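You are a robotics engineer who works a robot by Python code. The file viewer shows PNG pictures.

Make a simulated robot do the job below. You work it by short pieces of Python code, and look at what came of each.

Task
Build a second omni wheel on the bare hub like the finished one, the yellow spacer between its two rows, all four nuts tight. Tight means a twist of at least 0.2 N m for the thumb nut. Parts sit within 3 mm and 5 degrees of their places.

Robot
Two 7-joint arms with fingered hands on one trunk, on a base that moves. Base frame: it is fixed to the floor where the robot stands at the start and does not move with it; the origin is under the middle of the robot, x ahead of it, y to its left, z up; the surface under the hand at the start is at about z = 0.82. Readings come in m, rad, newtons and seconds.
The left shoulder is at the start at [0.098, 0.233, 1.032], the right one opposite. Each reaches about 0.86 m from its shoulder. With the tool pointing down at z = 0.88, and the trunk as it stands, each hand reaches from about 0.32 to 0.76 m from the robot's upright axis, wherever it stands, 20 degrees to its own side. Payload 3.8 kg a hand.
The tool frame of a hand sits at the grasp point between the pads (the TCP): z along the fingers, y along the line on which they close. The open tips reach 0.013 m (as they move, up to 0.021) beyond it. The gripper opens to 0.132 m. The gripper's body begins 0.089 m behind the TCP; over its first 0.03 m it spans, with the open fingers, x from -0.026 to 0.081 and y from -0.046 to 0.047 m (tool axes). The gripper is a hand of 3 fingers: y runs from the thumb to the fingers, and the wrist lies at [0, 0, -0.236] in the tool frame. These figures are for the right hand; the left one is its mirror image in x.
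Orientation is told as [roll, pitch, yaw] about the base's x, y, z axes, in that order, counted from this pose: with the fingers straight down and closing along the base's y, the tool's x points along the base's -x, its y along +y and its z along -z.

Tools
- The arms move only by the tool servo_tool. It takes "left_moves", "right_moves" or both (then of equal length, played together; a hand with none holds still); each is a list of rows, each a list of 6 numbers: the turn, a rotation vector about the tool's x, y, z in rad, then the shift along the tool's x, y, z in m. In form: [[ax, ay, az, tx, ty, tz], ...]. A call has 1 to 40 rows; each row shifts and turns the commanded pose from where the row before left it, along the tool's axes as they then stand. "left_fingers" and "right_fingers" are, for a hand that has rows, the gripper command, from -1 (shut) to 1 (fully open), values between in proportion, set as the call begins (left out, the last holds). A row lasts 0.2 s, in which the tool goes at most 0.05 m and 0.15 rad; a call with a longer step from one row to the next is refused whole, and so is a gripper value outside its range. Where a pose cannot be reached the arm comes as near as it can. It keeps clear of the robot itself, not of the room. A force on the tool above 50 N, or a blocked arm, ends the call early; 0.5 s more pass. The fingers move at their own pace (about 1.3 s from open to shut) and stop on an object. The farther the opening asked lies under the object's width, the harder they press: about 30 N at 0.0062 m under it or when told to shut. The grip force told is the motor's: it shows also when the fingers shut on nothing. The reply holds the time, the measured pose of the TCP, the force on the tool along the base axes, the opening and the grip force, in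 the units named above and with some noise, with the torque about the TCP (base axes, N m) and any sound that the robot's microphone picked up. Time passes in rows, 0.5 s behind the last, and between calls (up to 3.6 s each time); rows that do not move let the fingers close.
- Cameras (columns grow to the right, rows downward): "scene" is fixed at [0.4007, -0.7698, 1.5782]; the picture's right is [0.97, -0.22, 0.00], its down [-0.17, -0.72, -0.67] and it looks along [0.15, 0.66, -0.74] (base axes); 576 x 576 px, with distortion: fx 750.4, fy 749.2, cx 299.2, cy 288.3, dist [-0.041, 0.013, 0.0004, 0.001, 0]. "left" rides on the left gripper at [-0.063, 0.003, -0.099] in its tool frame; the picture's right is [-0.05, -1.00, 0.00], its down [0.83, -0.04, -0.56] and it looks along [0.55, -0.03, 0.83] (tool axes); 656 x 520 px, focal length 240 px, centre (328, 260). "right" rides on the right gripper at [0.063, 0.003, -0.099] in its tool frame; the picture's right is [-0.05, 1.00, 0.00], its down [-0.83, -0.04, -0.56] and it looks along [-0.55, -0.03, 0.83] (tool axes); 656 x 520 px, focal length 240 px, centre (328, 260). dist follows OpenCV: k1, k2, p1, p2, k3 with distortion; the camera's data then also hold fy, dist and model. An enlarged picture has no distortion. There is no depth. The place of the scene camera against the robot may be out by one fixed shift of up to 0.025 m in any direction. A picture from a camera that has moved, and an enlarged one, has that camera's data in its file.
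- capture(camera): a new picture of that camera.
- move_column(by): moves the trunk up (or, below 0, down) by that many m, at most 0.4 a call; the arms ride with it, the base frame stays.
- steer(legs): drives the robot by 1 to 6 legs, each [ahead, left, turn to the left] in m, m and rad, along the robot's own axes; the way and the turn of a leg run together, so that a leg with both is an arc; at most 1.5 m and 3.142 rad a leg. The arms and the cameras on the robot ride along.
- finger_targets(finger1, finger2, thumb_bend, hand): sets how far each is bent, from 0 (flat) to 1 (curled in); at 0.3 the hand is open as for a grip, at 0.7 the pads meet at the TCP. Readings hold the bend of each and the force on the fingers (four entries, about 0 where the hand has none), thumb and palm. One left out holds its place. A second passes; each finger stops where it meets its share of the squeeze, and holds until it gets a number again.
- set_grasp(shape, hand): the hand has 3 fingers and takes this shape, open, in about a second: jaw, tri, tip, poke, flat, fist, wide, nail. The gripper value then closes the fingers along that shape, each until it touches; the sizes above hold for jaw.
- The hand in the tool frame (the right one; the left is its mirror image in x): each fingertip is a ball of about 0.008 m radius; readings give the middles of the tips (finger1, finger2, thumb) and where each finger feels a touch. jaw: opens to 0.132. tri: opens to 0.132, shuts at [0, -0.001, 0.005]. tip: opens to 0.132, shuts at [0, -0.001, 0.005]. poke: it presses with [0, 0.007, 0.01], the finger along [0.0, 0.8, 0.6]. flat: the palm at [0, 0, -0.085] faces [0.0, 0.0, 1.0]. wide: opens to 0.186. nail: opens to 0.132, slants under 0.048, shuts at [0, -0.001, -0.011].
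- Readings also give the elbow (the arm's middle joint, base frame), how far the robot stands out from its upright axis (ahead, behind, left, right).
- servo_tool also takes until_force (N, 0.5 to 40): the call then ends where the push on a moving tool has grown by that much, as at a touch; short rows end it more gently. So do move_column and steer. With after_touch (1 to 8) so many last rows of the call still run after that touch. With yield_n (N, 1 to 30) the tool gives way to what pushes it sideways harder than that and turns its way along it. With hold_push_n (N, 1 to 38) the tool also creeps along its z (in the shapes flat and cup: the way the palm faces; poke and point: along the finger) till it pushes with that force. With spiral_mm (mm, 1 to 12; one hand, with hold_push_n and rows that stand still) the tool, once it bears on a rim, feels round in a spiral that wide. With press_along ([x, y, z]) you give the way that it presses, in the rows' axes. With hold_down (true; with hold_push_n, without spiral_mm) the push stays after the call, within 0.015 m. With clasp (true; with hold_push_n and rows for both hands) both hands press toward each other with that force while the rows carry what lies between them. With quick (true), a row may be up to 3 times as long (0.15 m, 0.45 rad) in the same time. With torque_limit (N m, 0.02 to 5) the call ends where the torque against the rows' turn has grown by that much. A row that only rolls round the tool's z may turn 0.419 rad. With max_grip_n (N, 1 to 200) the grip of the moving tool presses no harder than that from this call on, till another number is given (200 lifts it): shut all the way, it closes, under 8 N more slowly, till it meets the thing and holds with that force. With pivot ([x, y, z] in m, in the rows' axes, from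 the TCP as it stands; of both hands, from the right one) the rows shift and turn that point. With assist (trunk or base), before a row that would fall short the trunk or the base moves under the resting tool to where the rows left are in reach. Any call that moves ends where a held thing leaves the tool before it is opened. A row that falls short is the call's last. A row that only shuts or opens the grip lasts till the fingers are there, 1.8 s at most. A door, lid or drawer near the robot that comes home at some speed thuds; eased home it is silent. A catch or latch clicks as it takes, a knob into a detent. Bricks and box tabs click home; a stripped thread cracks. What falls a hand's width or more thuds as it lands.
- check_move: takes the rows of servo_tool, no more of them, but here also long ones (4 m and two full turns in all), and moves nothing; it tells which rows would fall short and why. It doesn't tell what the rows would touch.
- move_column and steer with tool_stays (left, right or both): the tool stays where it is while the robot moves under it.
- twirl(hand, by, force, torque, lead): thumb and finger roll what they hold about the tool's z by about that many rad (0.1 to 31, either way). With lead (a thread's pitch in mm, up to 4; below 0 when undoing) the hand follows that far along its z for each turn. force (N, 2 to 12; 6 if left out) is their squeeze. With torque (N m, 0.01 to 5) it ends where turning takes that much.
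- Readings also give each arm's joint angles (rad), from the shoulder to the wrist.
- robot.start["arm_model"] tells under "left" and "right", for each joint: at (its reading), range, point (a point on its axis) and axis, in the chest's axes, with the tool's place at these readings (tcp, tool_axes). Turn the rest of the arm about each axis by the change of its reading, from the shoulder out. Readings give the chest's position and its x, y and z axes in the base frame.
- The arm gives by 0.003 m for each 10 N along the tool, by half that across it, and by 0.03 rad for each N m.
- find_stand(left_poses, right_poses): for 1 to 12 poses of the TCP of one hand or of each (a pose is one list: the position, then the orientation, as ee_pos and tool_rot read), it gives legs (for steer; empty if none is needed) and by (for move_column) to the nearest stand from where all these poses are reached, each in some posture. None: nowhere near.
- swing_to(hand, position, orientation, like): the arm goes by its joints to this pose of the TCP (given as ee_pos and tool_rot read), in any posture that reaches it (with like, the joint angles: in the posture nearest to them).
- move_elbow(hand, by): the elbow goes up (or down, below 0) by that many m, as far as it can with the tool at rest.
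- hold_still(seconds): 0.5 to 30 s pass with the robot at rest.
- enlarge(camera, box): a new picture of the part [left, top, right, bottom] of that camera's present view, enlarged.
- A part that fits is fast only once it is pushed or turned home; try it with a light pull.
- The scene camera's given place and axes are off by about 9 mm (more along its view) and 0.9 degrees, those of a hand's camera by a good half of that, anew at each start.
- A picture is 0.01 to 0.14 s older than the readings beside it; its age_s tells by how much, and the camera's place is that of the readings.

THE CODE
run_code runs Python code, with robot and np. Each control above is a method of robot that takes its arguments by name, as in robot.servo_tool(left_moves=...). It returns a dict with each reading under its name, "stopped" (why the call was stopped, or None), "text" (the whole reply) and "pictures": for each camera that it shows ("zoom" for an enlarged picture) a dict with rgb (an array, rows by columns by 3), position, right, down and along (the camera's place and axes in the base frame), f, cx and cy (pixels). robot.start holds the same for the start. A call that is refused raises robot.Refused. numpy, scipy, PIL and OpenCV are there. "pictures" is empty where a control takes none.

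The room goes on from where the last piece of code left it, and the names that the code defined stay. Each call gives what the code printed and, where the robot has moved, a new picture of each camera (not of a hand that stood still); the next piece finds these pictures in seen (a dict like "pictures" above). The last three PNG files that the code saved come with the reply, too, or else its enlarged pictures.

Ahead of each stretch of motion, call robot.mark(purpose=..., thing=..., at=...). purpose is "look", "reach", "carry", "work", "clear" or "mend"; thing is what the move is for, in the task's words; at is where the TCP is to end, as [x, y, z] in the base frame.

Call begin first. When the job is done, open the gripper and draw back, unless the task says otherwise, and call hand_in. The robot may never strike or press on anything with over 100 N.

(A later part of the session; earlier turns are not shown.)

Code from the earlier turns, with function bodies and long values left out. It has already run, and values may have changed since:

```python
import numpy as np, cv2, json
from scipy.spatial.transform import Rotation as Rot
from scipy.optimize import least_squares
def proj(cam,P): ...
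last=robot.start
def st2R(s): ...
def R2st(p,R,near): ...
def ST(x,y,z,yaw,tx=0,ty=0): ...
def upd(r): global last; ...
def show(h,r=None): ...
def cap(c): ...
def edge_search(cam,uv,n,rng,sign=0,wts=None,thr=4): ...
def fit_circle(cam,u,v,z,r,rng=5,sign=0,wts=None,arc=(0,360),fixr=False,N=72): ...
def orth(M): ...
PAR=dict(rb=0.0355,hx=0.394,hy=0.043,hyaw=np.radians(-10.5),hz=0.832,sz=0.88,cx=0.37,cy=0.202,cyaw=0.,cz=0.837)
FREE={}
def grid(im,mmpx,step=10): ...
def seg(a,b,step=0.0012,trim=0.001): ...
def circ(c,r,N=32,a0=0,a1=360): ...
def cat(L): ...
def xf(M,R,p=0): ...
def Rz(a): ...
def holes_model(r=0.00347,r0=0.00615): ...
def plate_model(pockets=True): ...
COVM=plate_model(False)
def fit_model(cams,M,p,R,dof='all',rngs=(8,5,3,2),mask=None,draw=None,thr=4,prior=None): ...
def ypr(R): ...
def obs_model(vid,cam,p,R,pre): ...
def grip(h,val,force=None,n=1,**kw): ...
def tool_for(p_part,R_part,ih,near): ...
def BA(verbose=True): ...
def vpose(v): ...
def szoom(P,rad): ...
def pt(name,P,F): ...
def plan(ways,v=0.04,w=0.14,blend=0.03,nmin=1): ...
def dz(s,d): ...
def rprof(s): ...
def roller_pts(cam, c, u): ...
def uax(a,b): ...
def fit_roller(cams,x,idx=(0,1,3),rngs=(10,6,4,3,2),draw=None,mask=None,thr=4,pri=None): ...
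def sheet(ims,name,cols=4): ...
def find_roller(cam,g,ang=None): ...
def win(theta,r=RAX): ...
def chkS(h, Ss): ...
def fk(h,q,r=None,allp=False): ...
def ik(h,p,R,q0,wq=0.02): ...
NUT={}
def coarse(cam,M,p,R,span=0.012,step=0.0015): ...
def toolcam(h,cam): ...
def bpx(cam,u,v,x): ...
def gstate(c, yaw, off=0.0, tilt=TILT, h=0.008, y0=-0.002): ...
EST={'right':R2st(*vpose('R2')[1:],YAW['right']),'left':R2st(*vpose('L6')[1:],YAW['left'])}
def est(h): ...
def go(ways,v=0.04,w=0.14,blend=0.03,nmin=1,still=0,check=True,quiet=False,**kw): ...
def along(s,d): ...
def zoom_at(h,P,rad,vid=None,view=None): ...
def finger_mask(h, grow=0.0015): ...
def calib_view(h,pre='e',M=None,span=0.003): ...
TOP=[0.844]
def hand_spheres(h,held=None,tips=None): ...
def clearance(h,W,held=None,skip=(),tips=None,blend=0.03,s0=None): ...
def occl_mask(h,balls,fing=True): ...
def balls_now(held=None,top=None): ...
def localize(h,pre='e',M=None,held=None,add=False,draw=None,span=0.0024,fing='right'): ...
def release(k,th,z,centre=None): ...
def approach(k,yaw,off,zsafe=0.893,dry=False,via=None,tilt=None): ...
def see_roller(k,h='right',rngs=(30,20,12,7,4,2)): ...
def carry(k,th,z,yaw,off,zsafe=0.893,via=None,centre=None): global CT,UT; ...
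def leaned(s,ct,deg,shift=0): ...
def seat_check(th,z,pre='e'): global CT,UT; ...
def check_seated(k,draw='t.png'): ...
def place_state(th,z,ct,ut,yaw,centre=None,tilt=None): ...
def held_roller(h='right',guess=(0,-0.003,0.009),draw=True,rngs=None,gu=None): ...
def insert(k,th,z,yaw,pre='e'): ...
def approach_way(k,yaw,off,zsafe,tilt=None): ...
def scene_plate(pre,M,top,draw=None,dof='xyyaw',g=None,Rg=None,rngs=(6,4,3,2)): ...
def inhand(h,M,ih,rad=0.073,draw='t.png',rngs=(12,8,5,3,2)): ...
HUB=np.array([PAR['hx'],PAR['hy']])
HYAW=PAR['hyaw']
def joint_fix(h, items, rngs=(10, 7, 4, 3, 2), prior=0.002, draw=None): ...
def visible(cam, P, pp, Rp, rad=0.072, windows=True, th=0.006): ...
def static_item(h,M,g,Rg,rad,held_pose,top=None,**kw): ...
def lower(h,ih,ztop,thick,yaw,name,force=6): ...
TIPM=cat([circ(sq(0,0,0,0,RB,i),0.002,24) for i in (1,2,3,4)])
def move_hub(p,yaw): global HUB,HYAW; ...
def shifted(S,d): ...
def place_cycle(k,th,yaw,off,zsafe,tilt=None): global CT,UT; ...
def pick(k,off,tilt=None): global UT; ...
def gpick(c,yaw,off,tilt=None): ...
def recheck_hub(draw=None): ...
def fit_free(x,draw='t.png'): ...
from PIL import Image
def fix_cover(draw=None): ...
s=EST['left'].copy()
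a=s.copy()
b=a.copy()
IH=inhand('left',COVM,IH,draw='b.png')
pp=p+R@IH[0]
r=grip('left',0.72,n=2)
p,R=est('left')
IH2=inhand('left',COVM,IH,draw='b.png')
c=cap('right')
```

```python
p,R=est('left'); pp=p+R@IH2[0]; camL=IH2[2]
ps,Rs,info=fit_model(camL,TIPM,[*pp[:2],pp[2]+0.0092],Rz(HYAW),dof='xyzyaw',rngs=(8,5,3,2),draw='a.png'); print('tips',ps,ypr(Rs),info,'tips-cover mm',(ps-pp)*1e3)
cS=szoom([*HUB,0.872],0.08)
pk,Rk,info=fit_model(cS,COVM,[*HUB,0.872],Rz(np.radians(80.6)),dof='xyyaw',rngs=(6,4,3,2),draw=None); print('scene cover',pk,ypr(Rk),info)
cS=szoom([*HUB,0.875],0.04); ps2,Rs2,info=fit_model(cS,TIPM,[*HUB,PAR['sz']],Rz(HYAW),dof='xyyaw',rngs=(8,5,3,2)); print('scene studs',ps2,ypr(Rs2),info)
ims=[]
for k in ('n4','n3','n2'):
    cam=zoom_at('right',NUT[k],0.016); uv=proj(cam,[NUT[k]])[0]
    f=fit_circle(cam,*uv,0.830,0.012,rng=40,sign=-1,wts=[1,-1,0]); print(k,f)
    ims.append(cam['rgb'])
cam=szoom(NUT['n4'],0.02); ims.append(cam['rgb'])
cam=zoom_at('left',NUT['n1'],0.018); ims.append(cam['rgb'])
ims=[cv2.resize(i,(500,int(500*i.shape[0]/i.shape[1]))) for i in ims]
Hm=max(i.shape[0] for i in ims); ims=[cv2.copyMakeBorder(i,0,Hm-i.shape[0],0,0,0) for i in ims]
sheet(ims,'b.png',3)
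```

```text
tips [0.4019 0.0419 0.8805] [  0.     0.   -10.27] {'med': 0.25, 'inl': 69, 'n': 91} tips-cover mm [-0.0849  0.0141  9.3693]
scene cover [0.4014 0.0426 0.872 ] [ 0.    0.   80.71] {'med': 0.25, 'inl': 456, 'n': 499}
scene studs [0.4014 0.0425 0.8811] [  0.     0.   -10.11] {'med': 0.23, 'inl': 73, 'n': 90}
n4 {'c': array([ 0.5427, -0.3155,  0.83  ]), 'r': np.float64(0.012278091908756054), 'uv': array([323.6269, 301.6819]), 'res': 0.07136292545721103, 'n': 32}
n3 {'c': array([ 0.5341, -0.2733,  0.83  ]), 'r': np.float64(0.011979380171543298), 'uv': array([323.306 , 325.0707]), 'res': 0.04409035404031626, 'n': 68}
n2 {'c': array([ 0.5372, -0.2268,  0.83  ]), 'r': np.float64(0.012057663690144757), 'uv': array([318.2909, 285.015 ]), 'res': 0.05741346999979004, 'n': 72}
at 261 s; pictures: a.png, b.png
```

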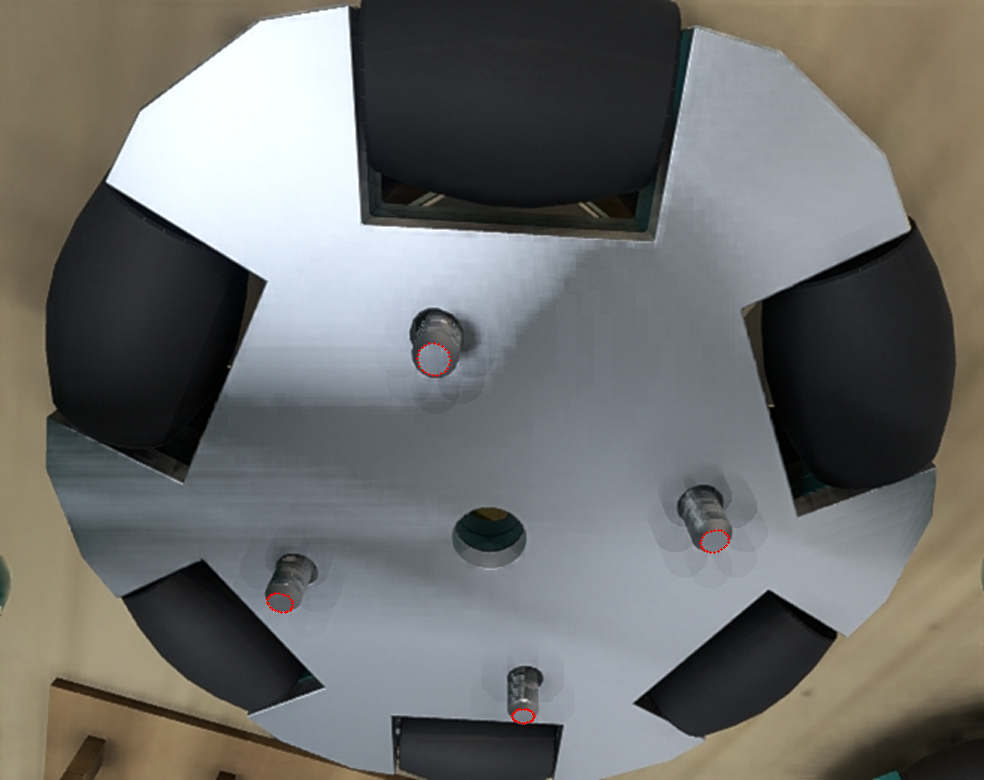

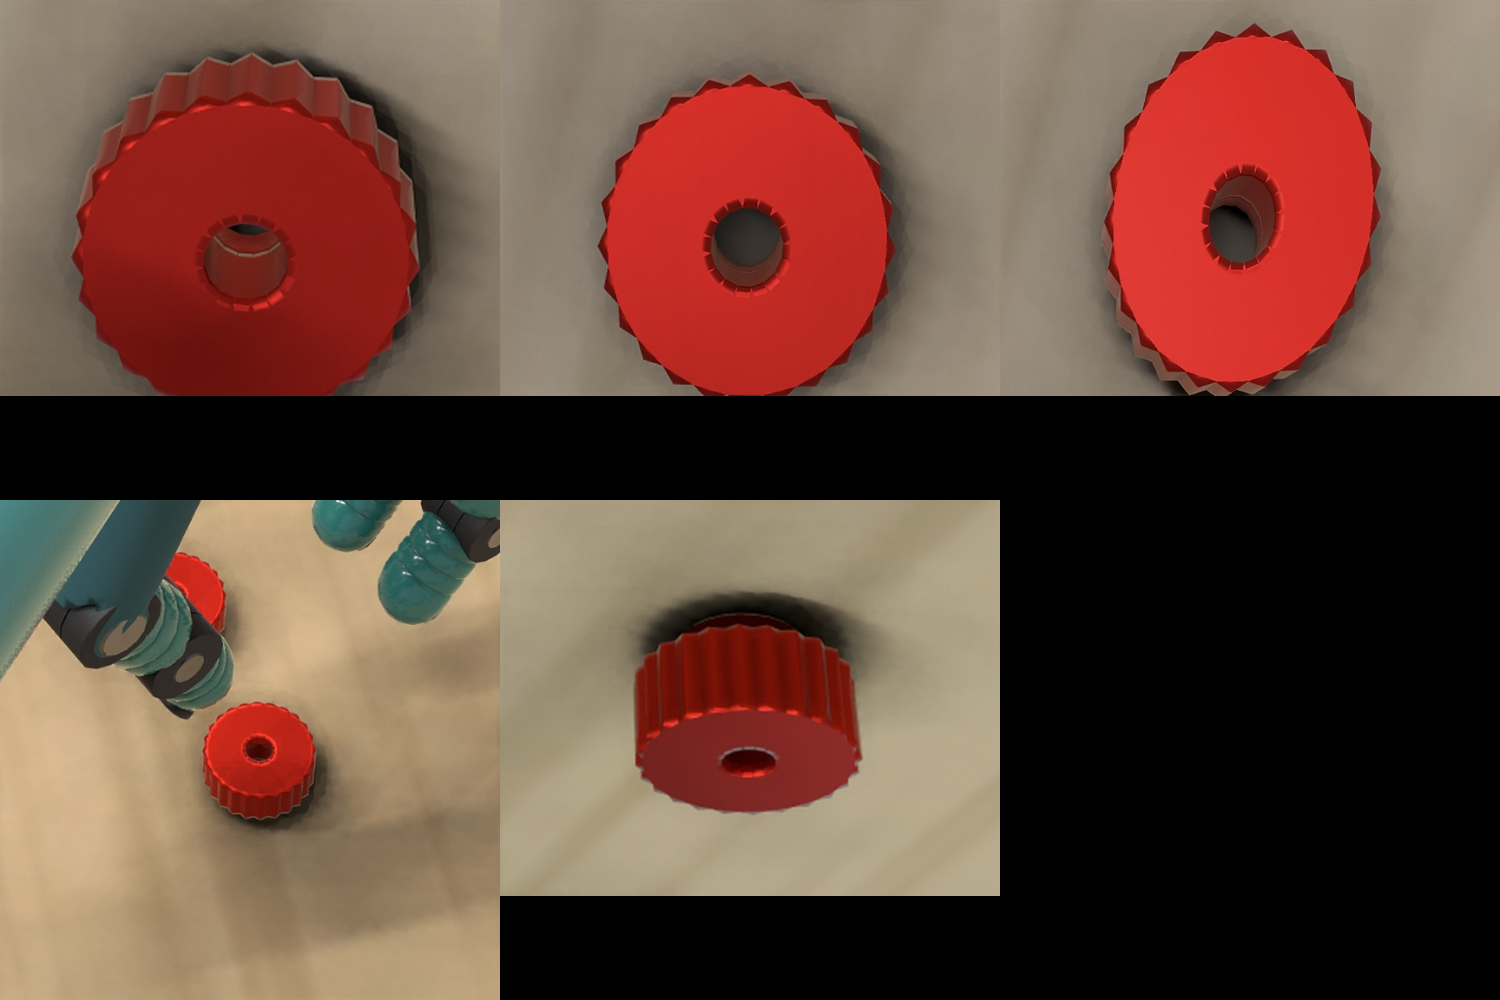

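```python
PAR['kx'],PAR['ky'],PAR['kz'],PAR['kyaw']=0.4014,0.0426,0.872,np.radians(80.7); TOP[0]=0.872
# correct the left hand estimate with the cover
pT,RT=est('left'); EST['left']=R2st(pT+(np.array([0.4014,0.0426,0.872])-pp),RT,EST['left'][3])
cR=zoom_at('right',NUT['n4']+[0,0,0.004],0.018); cS=szoom(NUT['n4'],0.02); cL=zoom_at('left',NUT['n4'],0.018)
cL1=zoom_at('left',NUT['n1'],0.018)
for z in (0.830,0.832,0.834,0.836):
    out=[]
    for cam in (cR,cS):
        g=np.array([0.5427,-0.3155,0.830]) if cam is cR else None
        if cam is cR: uv=proj(cam,[g])[0]
        else: uv=np.array([259,247])*576/500
        f=fit_circle(cam,*uv,z,0.0036,rng=5,sign=0); out.append((f['c'].round(4),round(f['r']*1e3,2),f['res'],f['n']))
    print(z,out)
ims=[cR['rgb'],cS['rgb'],cL['rgb'],cL1['rgb']]
ims=[cv2.copyMakeBorder(i,0,576-i.shape[0],0,656-i.shape[1],0) for i in ims]
sheet(ims,'b.png',2)
```

```text
0.83 [(array([ 0.5421, -0.3133,  0.83  ]), np.float64(5.38), 2.445960101127298e-13, 3), (array([ 0.5444, -0.3145,  0.83  ]), np.float64(3.06), 0.036517610275752475, 72)]
0.832 [(array([ 0.5418, -0.3122,  0.832 ]), np.float64(5.6), 8.903242357770347e-07, 2), (array([ 0.5441, -0.3157,  0.832 ]), np.float64(3.06), 0.036517905885913395, 72)]
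0.834 [(array([ 0.5428, -0.3157,  0.834 ]), np.float64(3.11), 0.04470134839388824, 37), (array([ 0.5437, -0.3168,  0.834 ]), np.float64(3.05), 0.0361809354406965, 72)]
0.836 [(array([ 0.5426, -0.3149,  0.836 ]), np.float64(3.11), 0.05478663938693405, 28), (array([ 0.5433, -0.318 ,  0.836 ]), np.float64(3.04), 0.035969913521898815, 72)]
at 261 s; pictures: b.png
```

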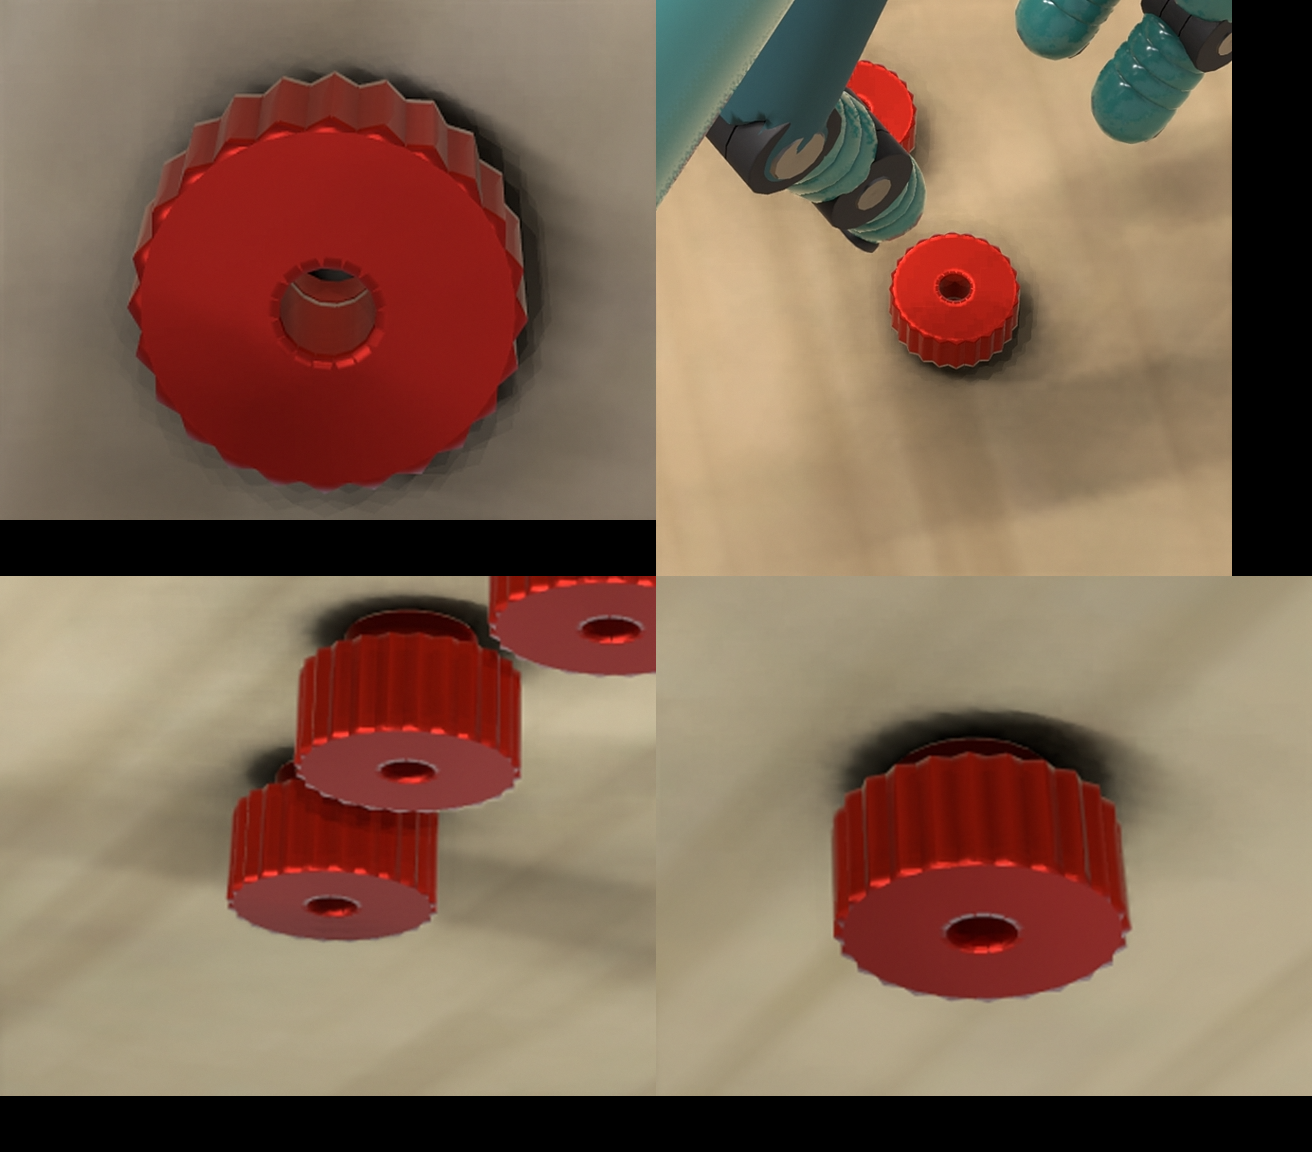

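```python
def red(cam):
    a=cam['rgb'].astype(float); return (a[...,0]-a[...,1])/(a.sum(-1)+30)
def sil_width(cam,P):
    m=(red(cam)>0.3).astype(np.uint8); n,lab=cv2.connectedComponents(m); uv=proj(cam,[P])[0]
    best=min(range(1,n),key=lambda i:np.linalg.norm(np.array(np.nonzero(lab==i))[::-1].mean(1)-uv)+1e4*((lab==i).sum()<500))
    return lab==best
m=sil_width(cS,[0.5437,-0.3168,0.832]); ys,xs=np.nonzero(m); d=np.dot(np.array([0.5437,-0.3168,0.832])-cS['position'],cS['along']); print('scene width mm',(xs.max()-xs.min()+1)/cS['f']*d*1e3)
# silhouette model fit
def nut_sil(cam,x,y,z0,Rk,H,hc,rc):
    a=np.linspace(0,2*np.pi,48,endpoint=False); e=np.c_[np.cos(a),np.sin(a)]
    def hull(r,za,zb):
        P=np.r_[np.c_[[x,y]+r*e,np.full(48,za)],np.c_[[x,y]+r*e,np.full(48,zb)]]; return cv2.convexHull(proj(cam,P).astype(np.float32))
    return hull(Rk,z0+hc,z0+H),hull(rc,z0,z0+hc)
def sil_res(cam,pts,*q):
    h1,h2=nut_sil(cam,*q)
    return np.array([max(cv2.pointPolygonTest(h1,(float(u),float(v)),True),cv2.pointPolygonTest(h2,(float(u),float(v)),True)) for u,v in pts])
m=sil_width(cL1,NUT['n1']); cnt=max(cv2.findContours(m.astype(np.uint8),cv2.RETR_EXTERNAL,cv2.CHAIN_APPROX_NONE)[0],key=len)[::4,0]
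s=least_squares(lambda x:sil_res(cL1,cnt,x[0]/1e3,x[1]/1e3,0.82,*(x[2:]/1e3)),[512,-136,12,15,4,7.3],diff_step=None,x_scale=1,loss='soft_l1',jac='3-point') if False else None
from scipy.optimize import minimize
def lsq(f,x0,h=0.02,it=25):
    x=np.array(x0,float)
    for i in range(it):
        r=f(x); J=np.stack([(f(x+h*e)-f(x-h*e))/(2*h) for e in np.eye(len(x))],1); w=1/np.sqrt(1+(r/2)**2)
        x=x-np.linalg.solve((J*w[:,None]).T@J+1e-1*np.eye(len(x)),(J*w[:,None]).T@r)
    return x,np.median(np.abs(f(x)))
x,e=lsq(lambda x:sil_res(cL1,cnt,x[0]/1e3,x[1]/1e3,0.82,*(x[2:6]/1e3)),[512,-136,12,15,4,7.3]); print(x,e)
im=cL1['rgb'].copy()
for hh in nut_sil(cL1,x[0]/1e3,x[1]/1e3,0.82,*(x[2:]/1e3)): cv2.polylines(im,[hh.astype(np.int32)],True,(0,255,0),1)
Image.fromarray(im).save('a.png')
for z in (0.833,0.834,0.835,0.836):
    for k in ('n3','n2'):
        cam=zoom_at('right',NUT[k]+[0,-0.002,0.005],0.018); uv=proj(cam,[{'n3':[0.5341,-0.2733,0.83],'n2':[0.5372,-0.2268,0.83]}[k]])[0]
        f=fit_circle(cam,*uv,z,0.012*(0.984-z)/(0.154),rng=6,sign=-1,wts=[1,-1,0]); print(z,k,f['c'],round(f['r']*1e3,2),f['res'],f['n'])
f=fit_circle(cS,*(np.array([259,247])*576/500),0.835,0.0117,rng=4,sign=-1,wts=[1,-1,0]); print(f)
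```

```text
scene width mm 24.838328864471748
[ 514.0424 -142.0323   12.1678   12.611     4.2383    7.2272] 0.7127117296202957
0.833 n3 [ 0.534 -0.273  0.833] 11.75 0.042577724406069224 72
0.833 n2 [ 0.537  -0.2275  0.833 ] 11.75 0.040710678131604915 72
0.834 n3 [ 0.534  -0.2729  0.834 ] 11.67 0.05027295213272474 72
0.834 n2 [ 0.5369 -0.2277  0.834 ] 11.67 0.03691792894177943 72
0.835 n3 [ 0.5339 -0.2727  0.835 ] 11.6 0.04658308018263158 72
0.835 n2 [ 0.5369 -0.2278  0.835 ] 11.59 0.032643294571872705 72
0.836 n3 [ 0.5339 -0.2726  0.836 ] 11.52 0.04741964297577499 72
0.836 n2 [ 0.5368 -0.228   0.836 ] 11.51 0.03720706229044541 72
{'c': array([ 0.5435, -0.3176,  0.835 ]), 'r': np.float64(0.011959499560528025), 'uv': array([298.5641, 287.0562]), 'res': 0.08176607368432821, 'n': 72}
at 261 s; pictures: a.png
```

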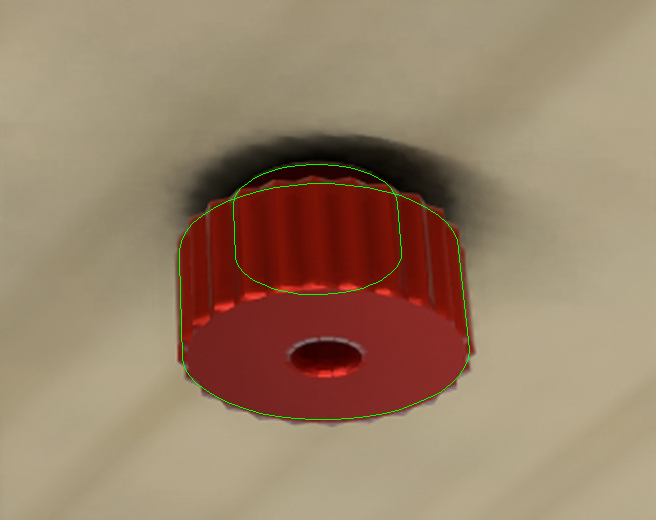

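```python
NH=0.014; NR=0.01167
def see_nut(h,guess,draw=None,free_z=False,rng=25,arc=(0,360)):
    g=np.array(guess,float); cam=zoom_at(h,g,0.018); uv=proj(cam,[g])[0]
    f=fit_circle(cam,*uv,g[2],0.0034,rng=rng,sign=0)
    return cam,f
# nut model: top rim and hole rim
def ringM(r,z=0,n=60,a0=0,a1=360):
    a=np.radians(np.linspace(a0,a1,n,endpoint=False)); return np.c_[r*np.cos(a),r*np.sin(a),np.full(n,z)],np.c_[-np.sin(a),np.cos(a),np.zeros(n)]
cam=zoom_at('right',[0.5428,-0.3157,0.834],0.018); uv=proj(cam,[[0.5428,-0.3157,0.834]])[0]
for wts,sg in(([1,-1,0],-1),(None,0)):
    f=fit_circle(cam,*uv,0.834,NR,rng=8,sign=sg,wts=wts); print(f)
BR=np.radians(80.7); ub=np.array([np.cos(BR),np.sin(BR)])
brace=ST(*(HUB+ub*0.162),0.876,-9.3)
s=EST['left'].copy(); a=dz(s,0.022); b=s+0.85*(brace-s); b[2]=0.895; b[3:]=brace[3:]+0.08*(s[3:]-brace[3:])
print(chkS('left',[a,b,brace]))
```

```text
{'c': array([ 0.543 , -0.3165,  0.834 ]), 'r': np.float64(0.011984297171111468), 'uv': array([337.3171, 295.2096]), 'res': 0.0878823158433793, 'n': 70}
{'c': array([ 0.543 , -0.3166,  0.834 ]), 'r': np.float64(0.01197306132314976), 'uv': array([336.9063, 295.4425]), 'res': 0.0783271448894559, 'n': 60}
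every row is in reach
at 261 s; pictures: scene, 683_zoom.png
```

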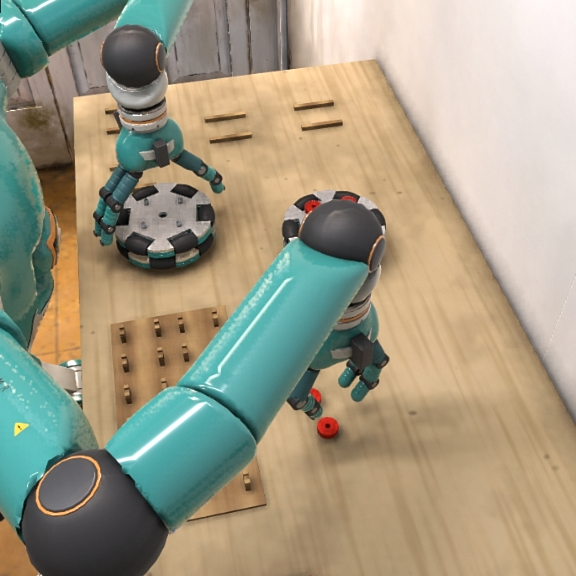

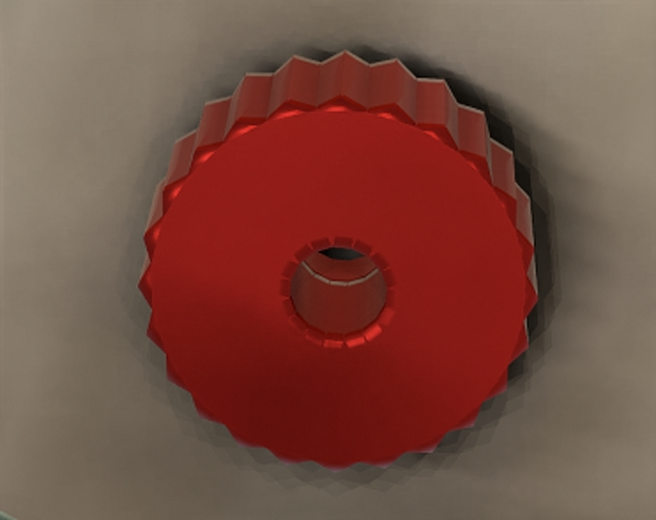

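```python
NUT['n4']=np.array([0.543,-0.3162,0.834]); NUT['n3']=np.array([0.534,-0.2729,0.834]); NUT['n2']=np.array([0.5369,-0.2277,0.834]); NUT['n1']=np.array([0.512,-0.140,0.834])
def nut_grasp(c,yaw,z=0.8365):
    s=ST(c[0],c[1],z,yaw); s[:3]-=st2R(s)[:,1]*0.0012; return s
g=nut_grasp(NUT['n4'],293)
robot.mark(purpose='reach',thing='first thumb nut',at=list(g[:3]))
r=go({'left':[a,b,brace],'right':[dz(g,0.022),g]},v=0.035,w=0.14,blend=0.02,left_fingers=1)
print(r['left_fingertips'],r['right_fingertips'])
cam=zoom_at('right',NUT['n4'],0.035); Image.fromarray(cam['rgb']).save('a.png')
cam=zoom_at('right',NUT['n4'],0.018); f=fit_circle(cam,*proj(cam,[NUT['n4']])[0],0.834,0.0118,rng=25,sign=-1,wts=[1,-1,0]); print(f)
p,R=est('right'); print('nut in tool',R.T@(f['c']-p)*1e3)
```

```text
left pos [0.4275 0.2017 0.875 ] yaw/tx/ty [-9.11 -0.    0.46] F [0.0, 0.3, 0.5] T [0.0, 0.02, 0.0] w 0.1851 grip 0.1 stop None
right pos [ 0.5424 -0.3154  0.8369] yaw/tx/ty [293.31  -0.34   0.06] F [-0.2, -0.5, 0.0] T [-0.01, 0.01, 0.01] w 0.0321 grip 0.1 stop None
[[-0.013, 0.1022, -0.013], [0.0115, 0.1001, -0.0106], [0.0, -0.1024, -0.0166]] [[0.0123, 0.0249, 0.0066], [-0.0122, 0.0249, 0.0058], [0.0004, -0.0262, 0.0044]]
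{'c': array([ 0.5438, -0.3162,  0.834 ]), 'r': np.float64(0.01205588167230237), 'uv': array([350.9905, 285.4929]), 'res': 0.07855866274958379, 'n': 57}
nut in tool [-0.6514  1.5223  2.666 ]
at 265 s; pictures: scene, right, left, a.png
```

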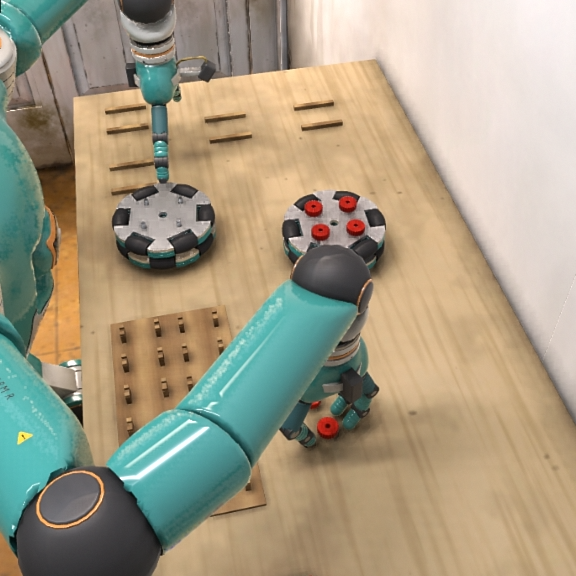

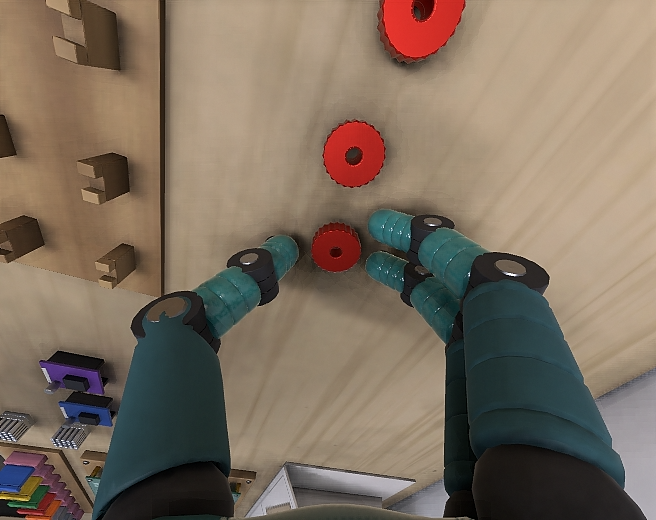

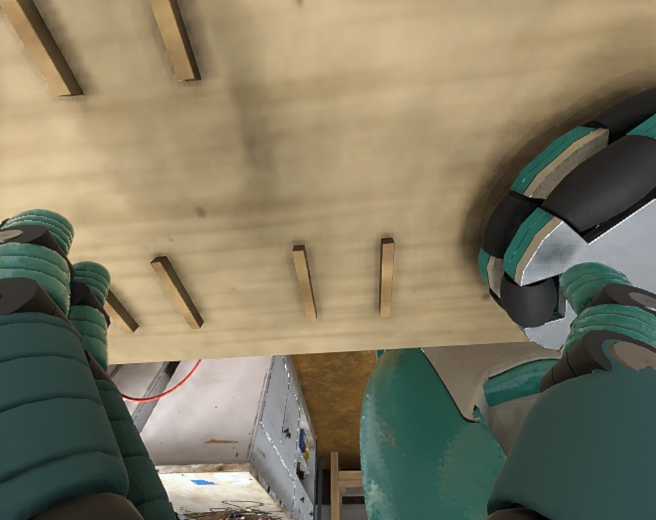

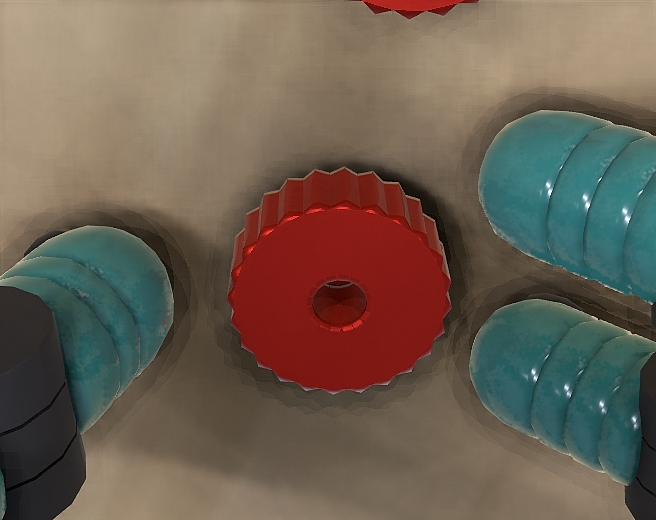

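```python
r=upd(robot.servo_tool(right_moves=[[0,0,0,-0.0004,0,0.0012],[0.]*6,[0.]*6],right_fingers=-1,max_grip_n=8))
p,R=est('right'); EST['right'][:3]=p+R@np.array([-0.0004,0,0.0012])
show('right'); print(r['right_fingertips'],r['right_finger forces'],r.get('right_touch'))
cam=zoom_at('right',NUT['n4'],0.02); Image.fromarray(cam['rgb']).save('a.png')
```

```text
right pos [ 0.5428 -0.3159  0.8329] yaw/tx/ty [293.31  -0.23   0.06] F [-0.3, 0.3, 0.4] T [-0.01, -0.02, -0.01] w 0.0146 grip 7.7 stop None
[[0.011, 0.0153, 0.0064], [-0.0121, 0.017, 0.0052], [-0.0002, -0.017, 0.0058]] [3.0, 2.2, 0.1, 0.0, 5.0, 0.1] [[0.0078, 0.0122, 0.0072], [-0.008, 0.0115, 0.0052], [-0.0006, -0.01, 0.0048]]
at 266 s; pictures: scene, right, a.png
```

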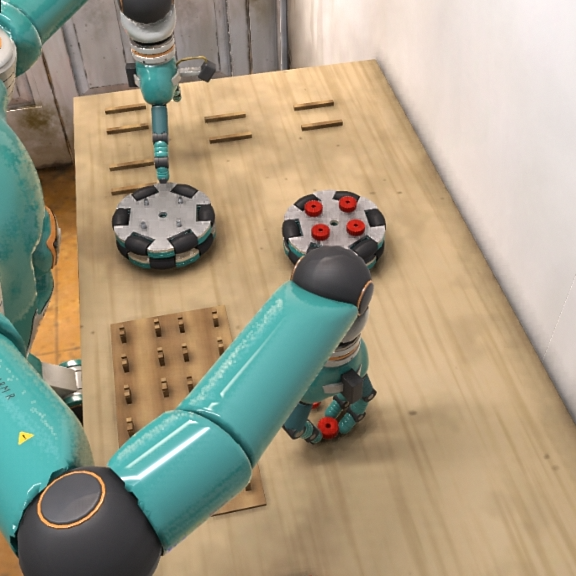

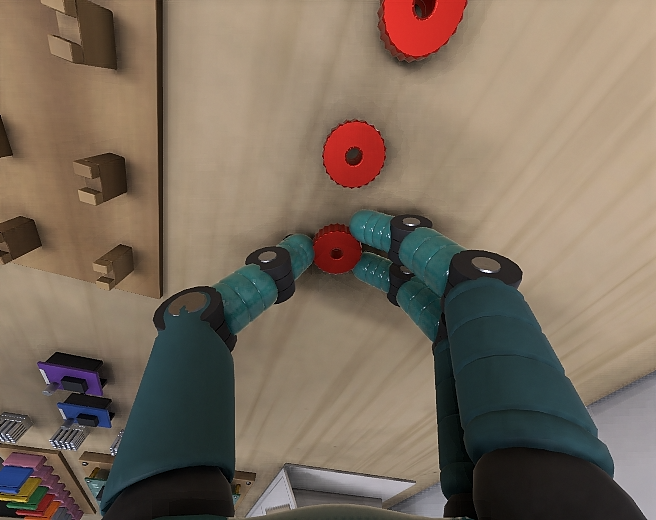

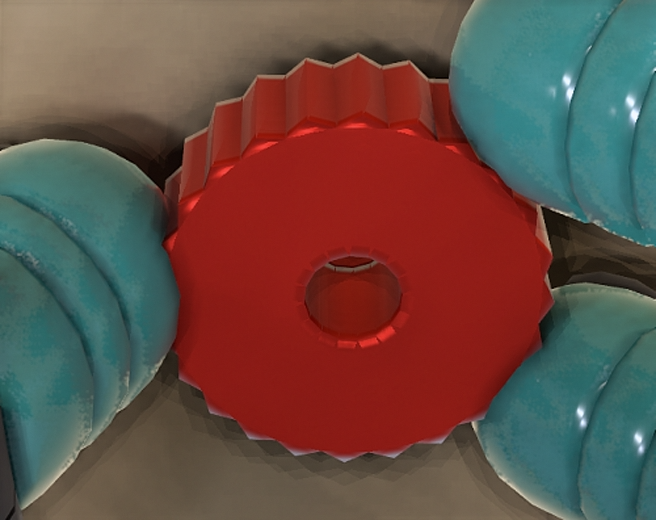

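```python
def nut_in_hand(z_tool,c_tool=(0,0.002),draw=None):
    # fit in tool coordinates: hole rim and the near, bright rim of the top face
    p,R=est('right'); g=p+R@np.array([*c_tool,z_tool]); cam=zoom_at('right',g,0.02)
    Rn=R@np.diag([1,-1,-1.])
    Ms=[ringM(0.00312,-0.0003,48),ringM(NR,0,24,-38,38)]
    M=(np.concatenate([m[0] for m in Ms]),np.concatenate([m[1] for m in Ms]))
    # coarse start from the red blob's hole
    best=None
    for dx in np.arange(-0.0025,0.00251,0.00025):
        for dy in np.arange(-0.0025,0.00251,0.00025):
            q=g+R@np.array([dx,dy,0]); P,T=xf(Ms[0],Rn,q); uv=proj(cam,P); tg=proj(cam,P+T*1e-4)-uv; n=np.c_[tg[:,1],-tg[:,0]]; n/=np.linalg.norm(n,axis=1)[:,None]
            sc_=np.minimum(edge_search(cam,uv,n,2)[2],10).mean()
            if best is None or sc_>best[0]: best=(sc_,q)
    q,_,info=fit_model(cam,Ms[0],best[1],Rn,dof='xy',rngs=(3,2),thr=2)
    q2,_,info2=fit_model(cam,M,q,Rn,dof='xyz',rngs=(6,3,2),thr=2,draw=draw)
    a,b=R.T@(q-p),R.T@(q2-p); print('nut top in tool mm: hole only',(a*1e3).round(2),info,'free',(b*1e3).round(2),info2)
    return a,b,cam
cam=zoom_at('right',NUT['n3'],0.018); f=fit_circle(cam,*proj(cam,[NUT['n3']])[0],0.834,NR,rng=20,sign=-1,wts=[1,-1,0]); print(f)
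hc=cam['position'][2]-0.834; print('hand z err mm (true-est)',hc*(NR/f['r']-1)*1e3, EST['right'])
a_,b_,camN=nut_in_hand(EST['right'][2]-0.834,draw='a.png')
```

```text
{'c': array([ 0.5348, -0.273 ,  0.834 ]), 'r': np.float64(0.011845544017915398), 'uv': array([342.0447, 295.3618]), 'res': 0.07271169953032737, 'n': 70}
hand z err mm (true-est) -1.4719315465516878 [ 0.5423 -0.3165  0.8355  5.1176 -0.0042  0.0007]
nut top in tool mm: hole only [-1.01  1.71  1.46] {'med': 1.09, 'inl': 22, 'n': 48} free [ 0.68  1.94 -1.11] {'med': 0.89, 'inl': 31, 'n': 66}
at 266 s; pictures: a.png
```

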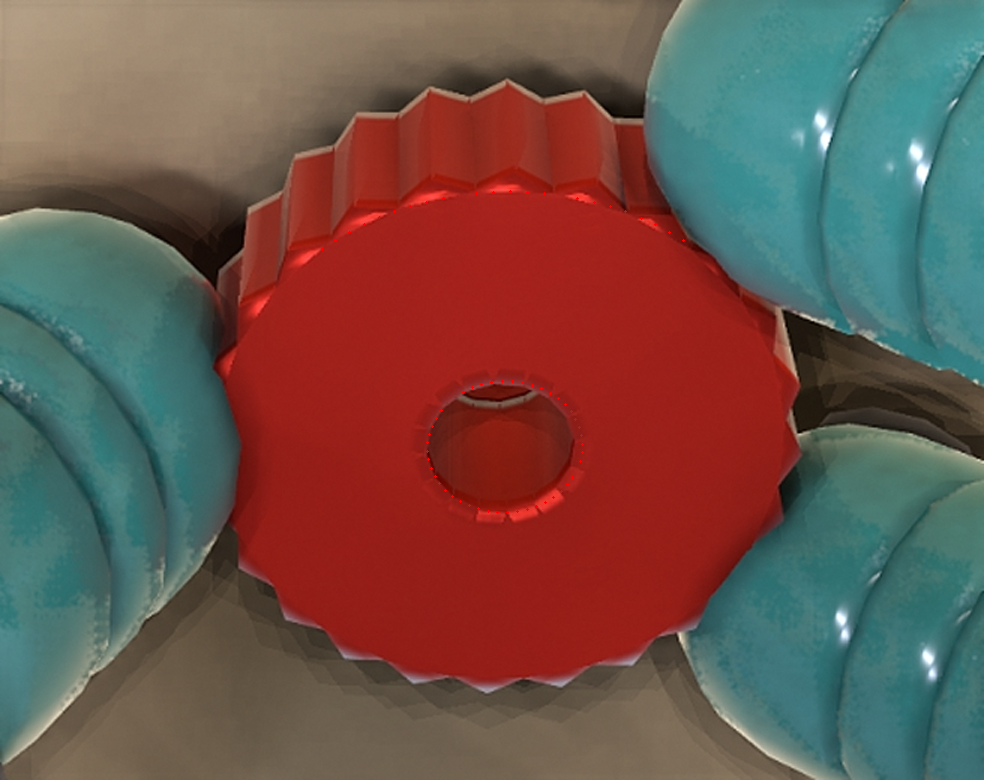

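```python
def star(Rt,Rv,z,ph=0,fr=(0.3,0.5,0.7)):
    a=np.radians(np.arange(49)*7.5)+ph; r=np.where(np.arange(49)%2==0,Rt,Rv); V=np.c_[r*np.cos(a),r*np.sin(a),np.full(49,z)]
    P=np.concatenate([V[:-1]+(V[1:]-V[:-1])*f for f in fr]); T=np.concatenate([V[1:]-V[:-1]]*len(fr)); return P,T/np.linalg.norm(T,axis=1)[:,None]
def nut_pts(cam,p,R,dims,ph):
    # outline points of the knurl: far half of the top star, near half of the bottom star
    Rt,Rv,zt,zb=dims; v=R.T@(cam['position']-p); u=v[:2]/np.linalg.norm(v[:2]); k=Rt/np.linalg.norm(v[:2])
    A,TA=star(Rt,Rv,zt,ph); B,TB=star(Rt,Rv,zb,ph)
    ca=A[:,:2]@u/np.linalg.norm(A[:,:2],axis=1)
    ia=ca<k-0.3; ib=ca>k+0.35
    return ia,ib
def nut_xf(p,R,dims,ph,ia,ib):
    Rt,Rv,zt,zb=dims; A,TA=star(Rt,Rv,zt,ph); B,TB=star(Rt,Rv,zb,ph)
    return np.r_[A[ia],B[ib]]@R.T+p,np.r_[TA[ia],TB[ib]]@R.T
def notteal(cam,uv,rad=7):
    a=cam['rgb'].astype(int); t=((a[...,1]>a[...,0]+8)&(a[...,2]>a[...,0]+8)).astype(np.uint8); t=cv2.dilate(cv2.morphologyEx(t,cv2.MORPH_OPEN,np.ones((3,3))),np.ones((2*rad+1,)*2))
    u=np.clip(uv.round().astype(int),0,[t.shape[1]-1,t.shape[0]-1]); return t[u[:,1],u[:,0]]==0
def red_edges(cam,P,T,c,rg):
    uv=proj(cam,P); tg=proj(cam,P+T*1e-4)-uv; n=np.c_[tg[:,1],-tg[:,0]]; n/=np.linalg.norm(n,axis=1)[:,None]
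    n*=np.sign(((uv-proj(cam,[c])[0])*n).sum(1))[:,None]
    q,ok,b=edge_search(cam,uv,n,rg,-1,[1,-0.5,-0.5],thr=3); return q,ok&notteal(cam,uv),n
def fit_nut(cam,p,R,dims,free,ph=None,rngs=(20,10,5,3),draw=None,prior=None):
    # free: indices in [x,y,z (in R's axes), rx,ry, ph, Rt,Rv,zt,zb]
    sc_=np.array([1e-3]*3+[1e-2]*3+[1e-3]*4); x=np.r_[np.zeros(5),0 if ph is None else ph,dims]
    un=lambda x:(p+R@x[:3],R@Rot.from_rotvec([x[3],x[4],0]).as_matrix(),x[6:],x[5])
    def step(x,rg,fr):
        ia,ib=nut_pts(cam,*un(x)); P,T=nut_xf(*un(x),ia,ib); q,ok,n=red_edges(cam,P,T,un(x)[0]-R[:,2]*0.005,rg)
        def f(y):
            z=x.copy(); z[fr]=y; e=((proj(cam,nut_xf(*un(z),ia,ib)[0])-q)*n).sum(1)[ok]
            return e if prior is None else np.r_[e,z[3:5]/prior]
        s=least_squares(f,x[fr],loss='cauchy',f_scale=max(0.5,rg/4),x_scale=sc_[fr]); z=x.copy(); z[fr]=s.x; return z,s.fun
    if ph is None:
        for rg in rngs[:2]: x,_=step(x,rg,[0,1])
        c=[]
        for a in np.radians(np.arange(0,15,2.5)):
            y=x.copy(); y[5]=a; y,e=step(y,rngs[1],[i for i in free if i in(0,1,2,5)]); c.append((np.abs(e).clip(0,3).mean(),y))
        x=min(c,key=lambda t:t[0])[1]; rngs=rngs[1:]
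    for rg in rngs: x,e=step(x,rg,list(free))
    if draw:
        im=cv2.resize(cam['rgb'],None,fx=1.5,fy=1.5,interpolation=cv2.INTER_CUBIC); ia,ib=nut_pts(cam,*un(x))
        for u,v in proj(cam,nut_xf(*un(x),ia,ib)[0]): cv2.circle(im,(int(round((u+.5)*1.5-.5)),int(round((v+.5)*1.5-.5))),1,(0,255,0),-1)
        Image.fromarray(im).save(draw)
    return un(x),dict(med=round(float(np.median(np.abs(e))),2),n=len(e))
D0=np.array([0.0125,0.0117,-0.0004,-0.010])
print(fit_nut(cR,np.array([0.543,-0.3162,0.834]),np.eye(3),D0,[0,1,5,6,7,9],draw='a.png'))
print(fit_nut(cS,np.array([0.5437,-0.3168,0.834]),np.eye(3),D0,[0,1,5,6,7,9],rngs=(5,3,2,2),draw='b.png'))
p,R=est('right')
print(fit_nut(camN,np.array([*(p+R@[-0.001,0.0018,0.0015])[:2],0.834]),np.eye(3),D0,[0,1,5,6,7,9],draw='c.png'))
```

```text
((array([ 0.543 , -0.3165,  0.834 ]), array([[1., 0., 0.],
       [0., 1., 0.],
       [0., 0., 1.]]), array([ 0.0125,  0.0118, -0.0004, -0.0087]), np.float64(0.04209372311651898)), {'med': 0.15, 'n': 113})
((array([ 0.5437, -0.3169,  0.834 ]), array([[1., 0., 0.],
       [0., 1., 0.],
       [0., 0., 1.]]), array([ 0.0123,  0.0118, -0.0004, -0.0088]), np.float64(0.04299233184342132)), {'med': 0.16, 'n': 113})
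((array([ 0.5443, -0.3168,  0.834 ]), array([[1., 0., 0.],
       [0., 1., 0.],
       [0., 0., 1.]]), array([ 0.0125,  0.0118, -0.0004, -0.0088]), np.float64(0.05894778755060217)), {'med': 0.29, 'n': 80})
at 266 s; pictures: a.png, b.png, c.png
```

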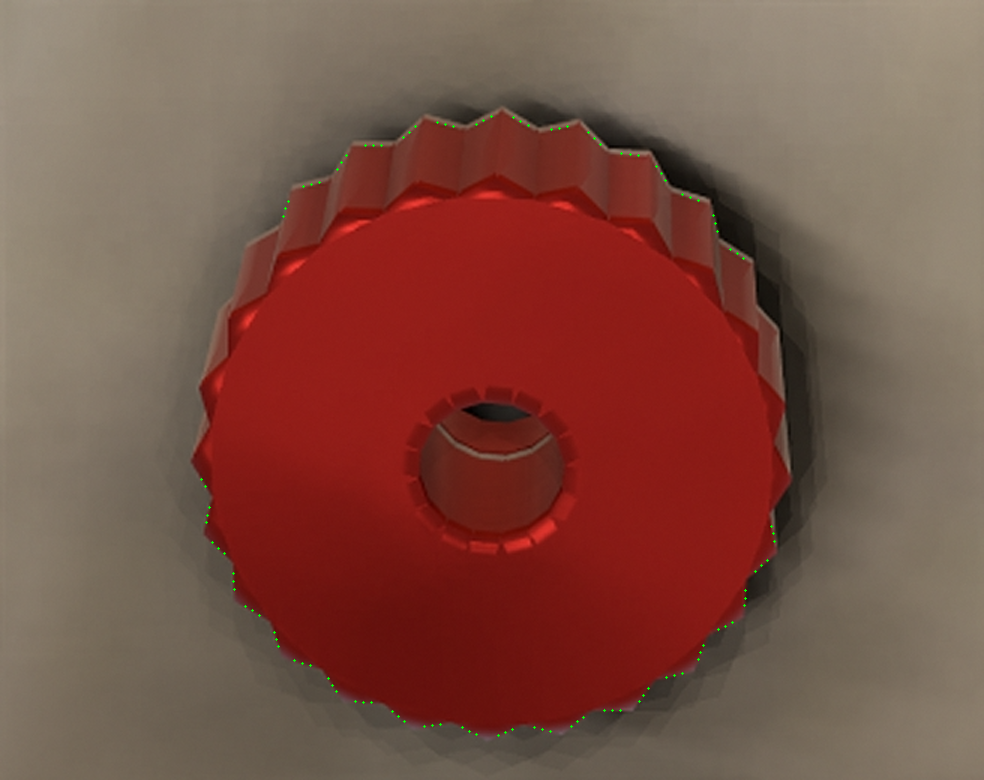

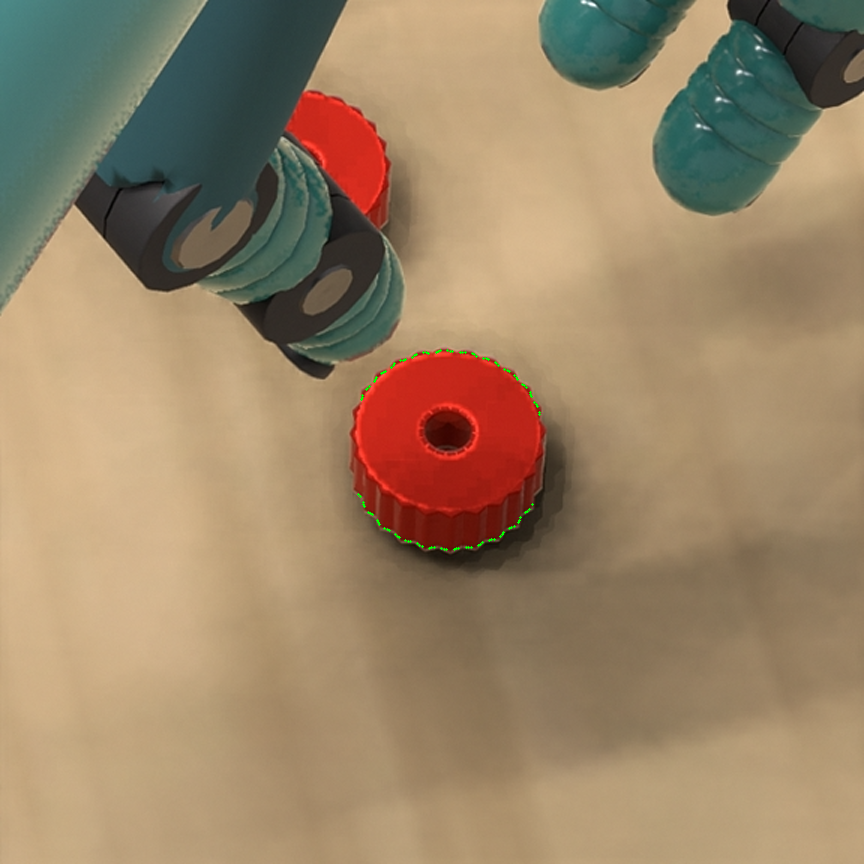

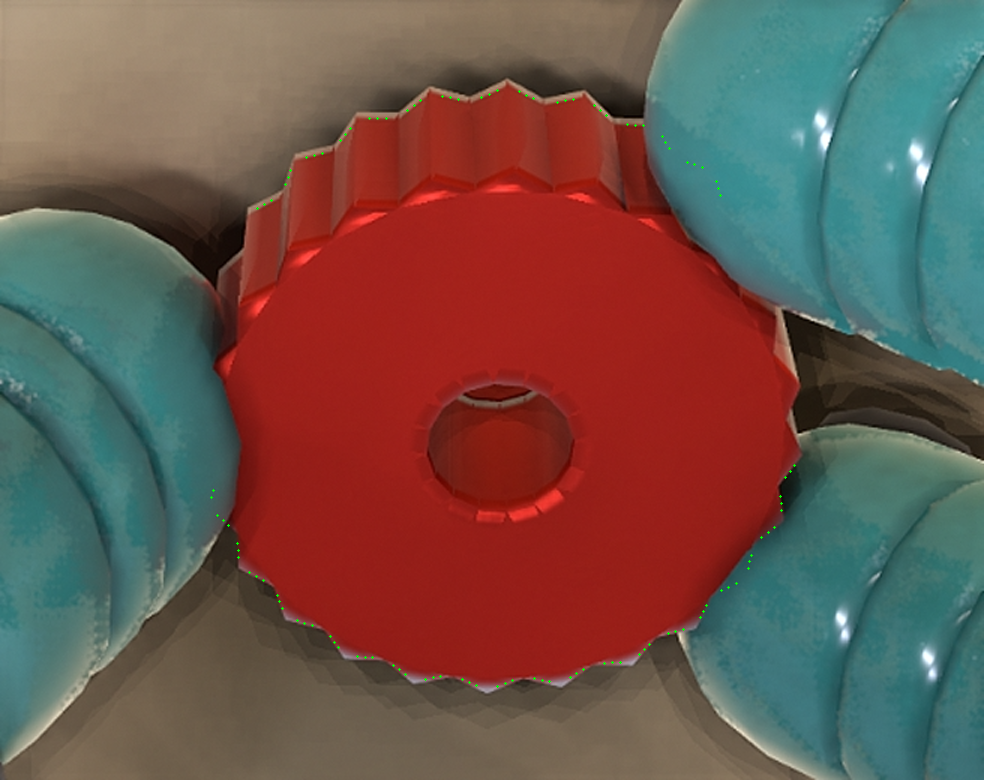

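```python
DN=np.array([0.01240,0.01178,-0.0004,-0.00875]); NH=0.013
p,R=est('right')
(pn,Rn,_,ph),info=fit_nut(camN,np.array([0.5443,-0.3168,0.834]),np.eye(3),DN,[0,1,2,5],ph=0.059,rngs=(5,3,2)); print(R.T@(pn-p)*1e3,info)
(pn2,Rn2,_,ph2),info=fit_nut(camN,pn,np.eye(3),DN,[0,1,2,3,4,5],ph=ph,rngs=(3,2)); print(R.T@(pn2-p)*1e3,ypr(Rn2),info)
IN=(R.T@(pn-p),R.T@Rn,ph)
def nut_tool(stud,zbot,yaw,IN):
    # tool pose that puts the nut's axis upright on the stud with its underside at zbot
    n=IN[1][:,2]; R0_=st2R(ST(0,0,0,yaw)); w=R0_@n; ax=np.cross(w,[0,0,1.]); Rr=Rot.from_rotvec(ax).as_matrix()@R0_
    return R2st(np.array([stud[0],stud[1],zbot+NH])-Rr@IN[0],Rr,np.radians(yaw))
S2=pt('s2',PAR,FREE); print(S2)
hov=nut_tool(S2,S2[2]+0.005,348,IN); print(hov)
s=EST['right'].copy(); a=dz(s,0.045); b=s+0.35*(hov-s); b[2]=0.915; c=s+0.93*(hov-s); c[2]=0.915; c[3:]=hov[3:]
del NUT['n4']
robot.mark(purpose='carry',thing='first thumb nut',at=list(hov[:3]))
br=ST(*(HUB+ub*0.1615),0.8675,-9.3)
r=go({'right':[a,b,c,hov],'left':[br]},v=0.035,w=0.12,blend=0.025)
print(r['right_fingertips'],r['right_finger forces'],r['left_fingertips'])
p,R=est('right'); cam=zoom_at('right',p+R@IN[0],0.02)
(pn,Rn,_,ph),info=fit_nut(cam,p+R@IN[0],R@IN[1],DN,[0,1,2,5],ph=IN[2],rngs=(10,5,3,2),draw='a.png'); print(R.T@(pn-p)*1e3,info)
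c=szoom(pn,0.06); Image.fromarray(c['rgb']).save('b.png')
```

```text
[-0.7265  1.741   0.9654] {'med': 0.35, 'n': 80}
[-0.7472  1.7664  1.0785] [-0.6   0.17 -0.  ] {'med': 0.37, 'n': 81}
[0.4209 0.0146 0.8811]
[ 0.4198  0.0131  0.9001  6.0737 -0.0042  0.0007]
right pos [0.4227 0.0147 0.8988] yaw/tx/ty [348.03  -0.11   0.06] F [-0.4, 0.5, -0.7] T [0.0, -0.02, -0.01] w 0.0147 grip 7.8 stop None
left pos [0.4271 0.2032 0.8669] yaw/tx/ty [-9.05 -0.06 -0.17] F [0.4, -0.3, -0.5] T [0.01, 0.01, 0.03] w 0.1851 grip 0.1 stop None
[[0.0122, 0.0143, 0.0054], [-0.0121, 0.017, 0.0052], [-0.0003, -0.0168, 0.0038]] [4.0, 3.8, 0.0, 0.1, 7.4, 0.0] [[-0.013, 0.1022, -0.013], [0.0115, 0.1001, -0.0106], [0.0, -0.1024, -0.0166]]
[-1.0537  2.0583  0.6818] {'med': 0.32, 'n': 75}
at 270 s; pictures: scene, right, left, a.png, b.png
```

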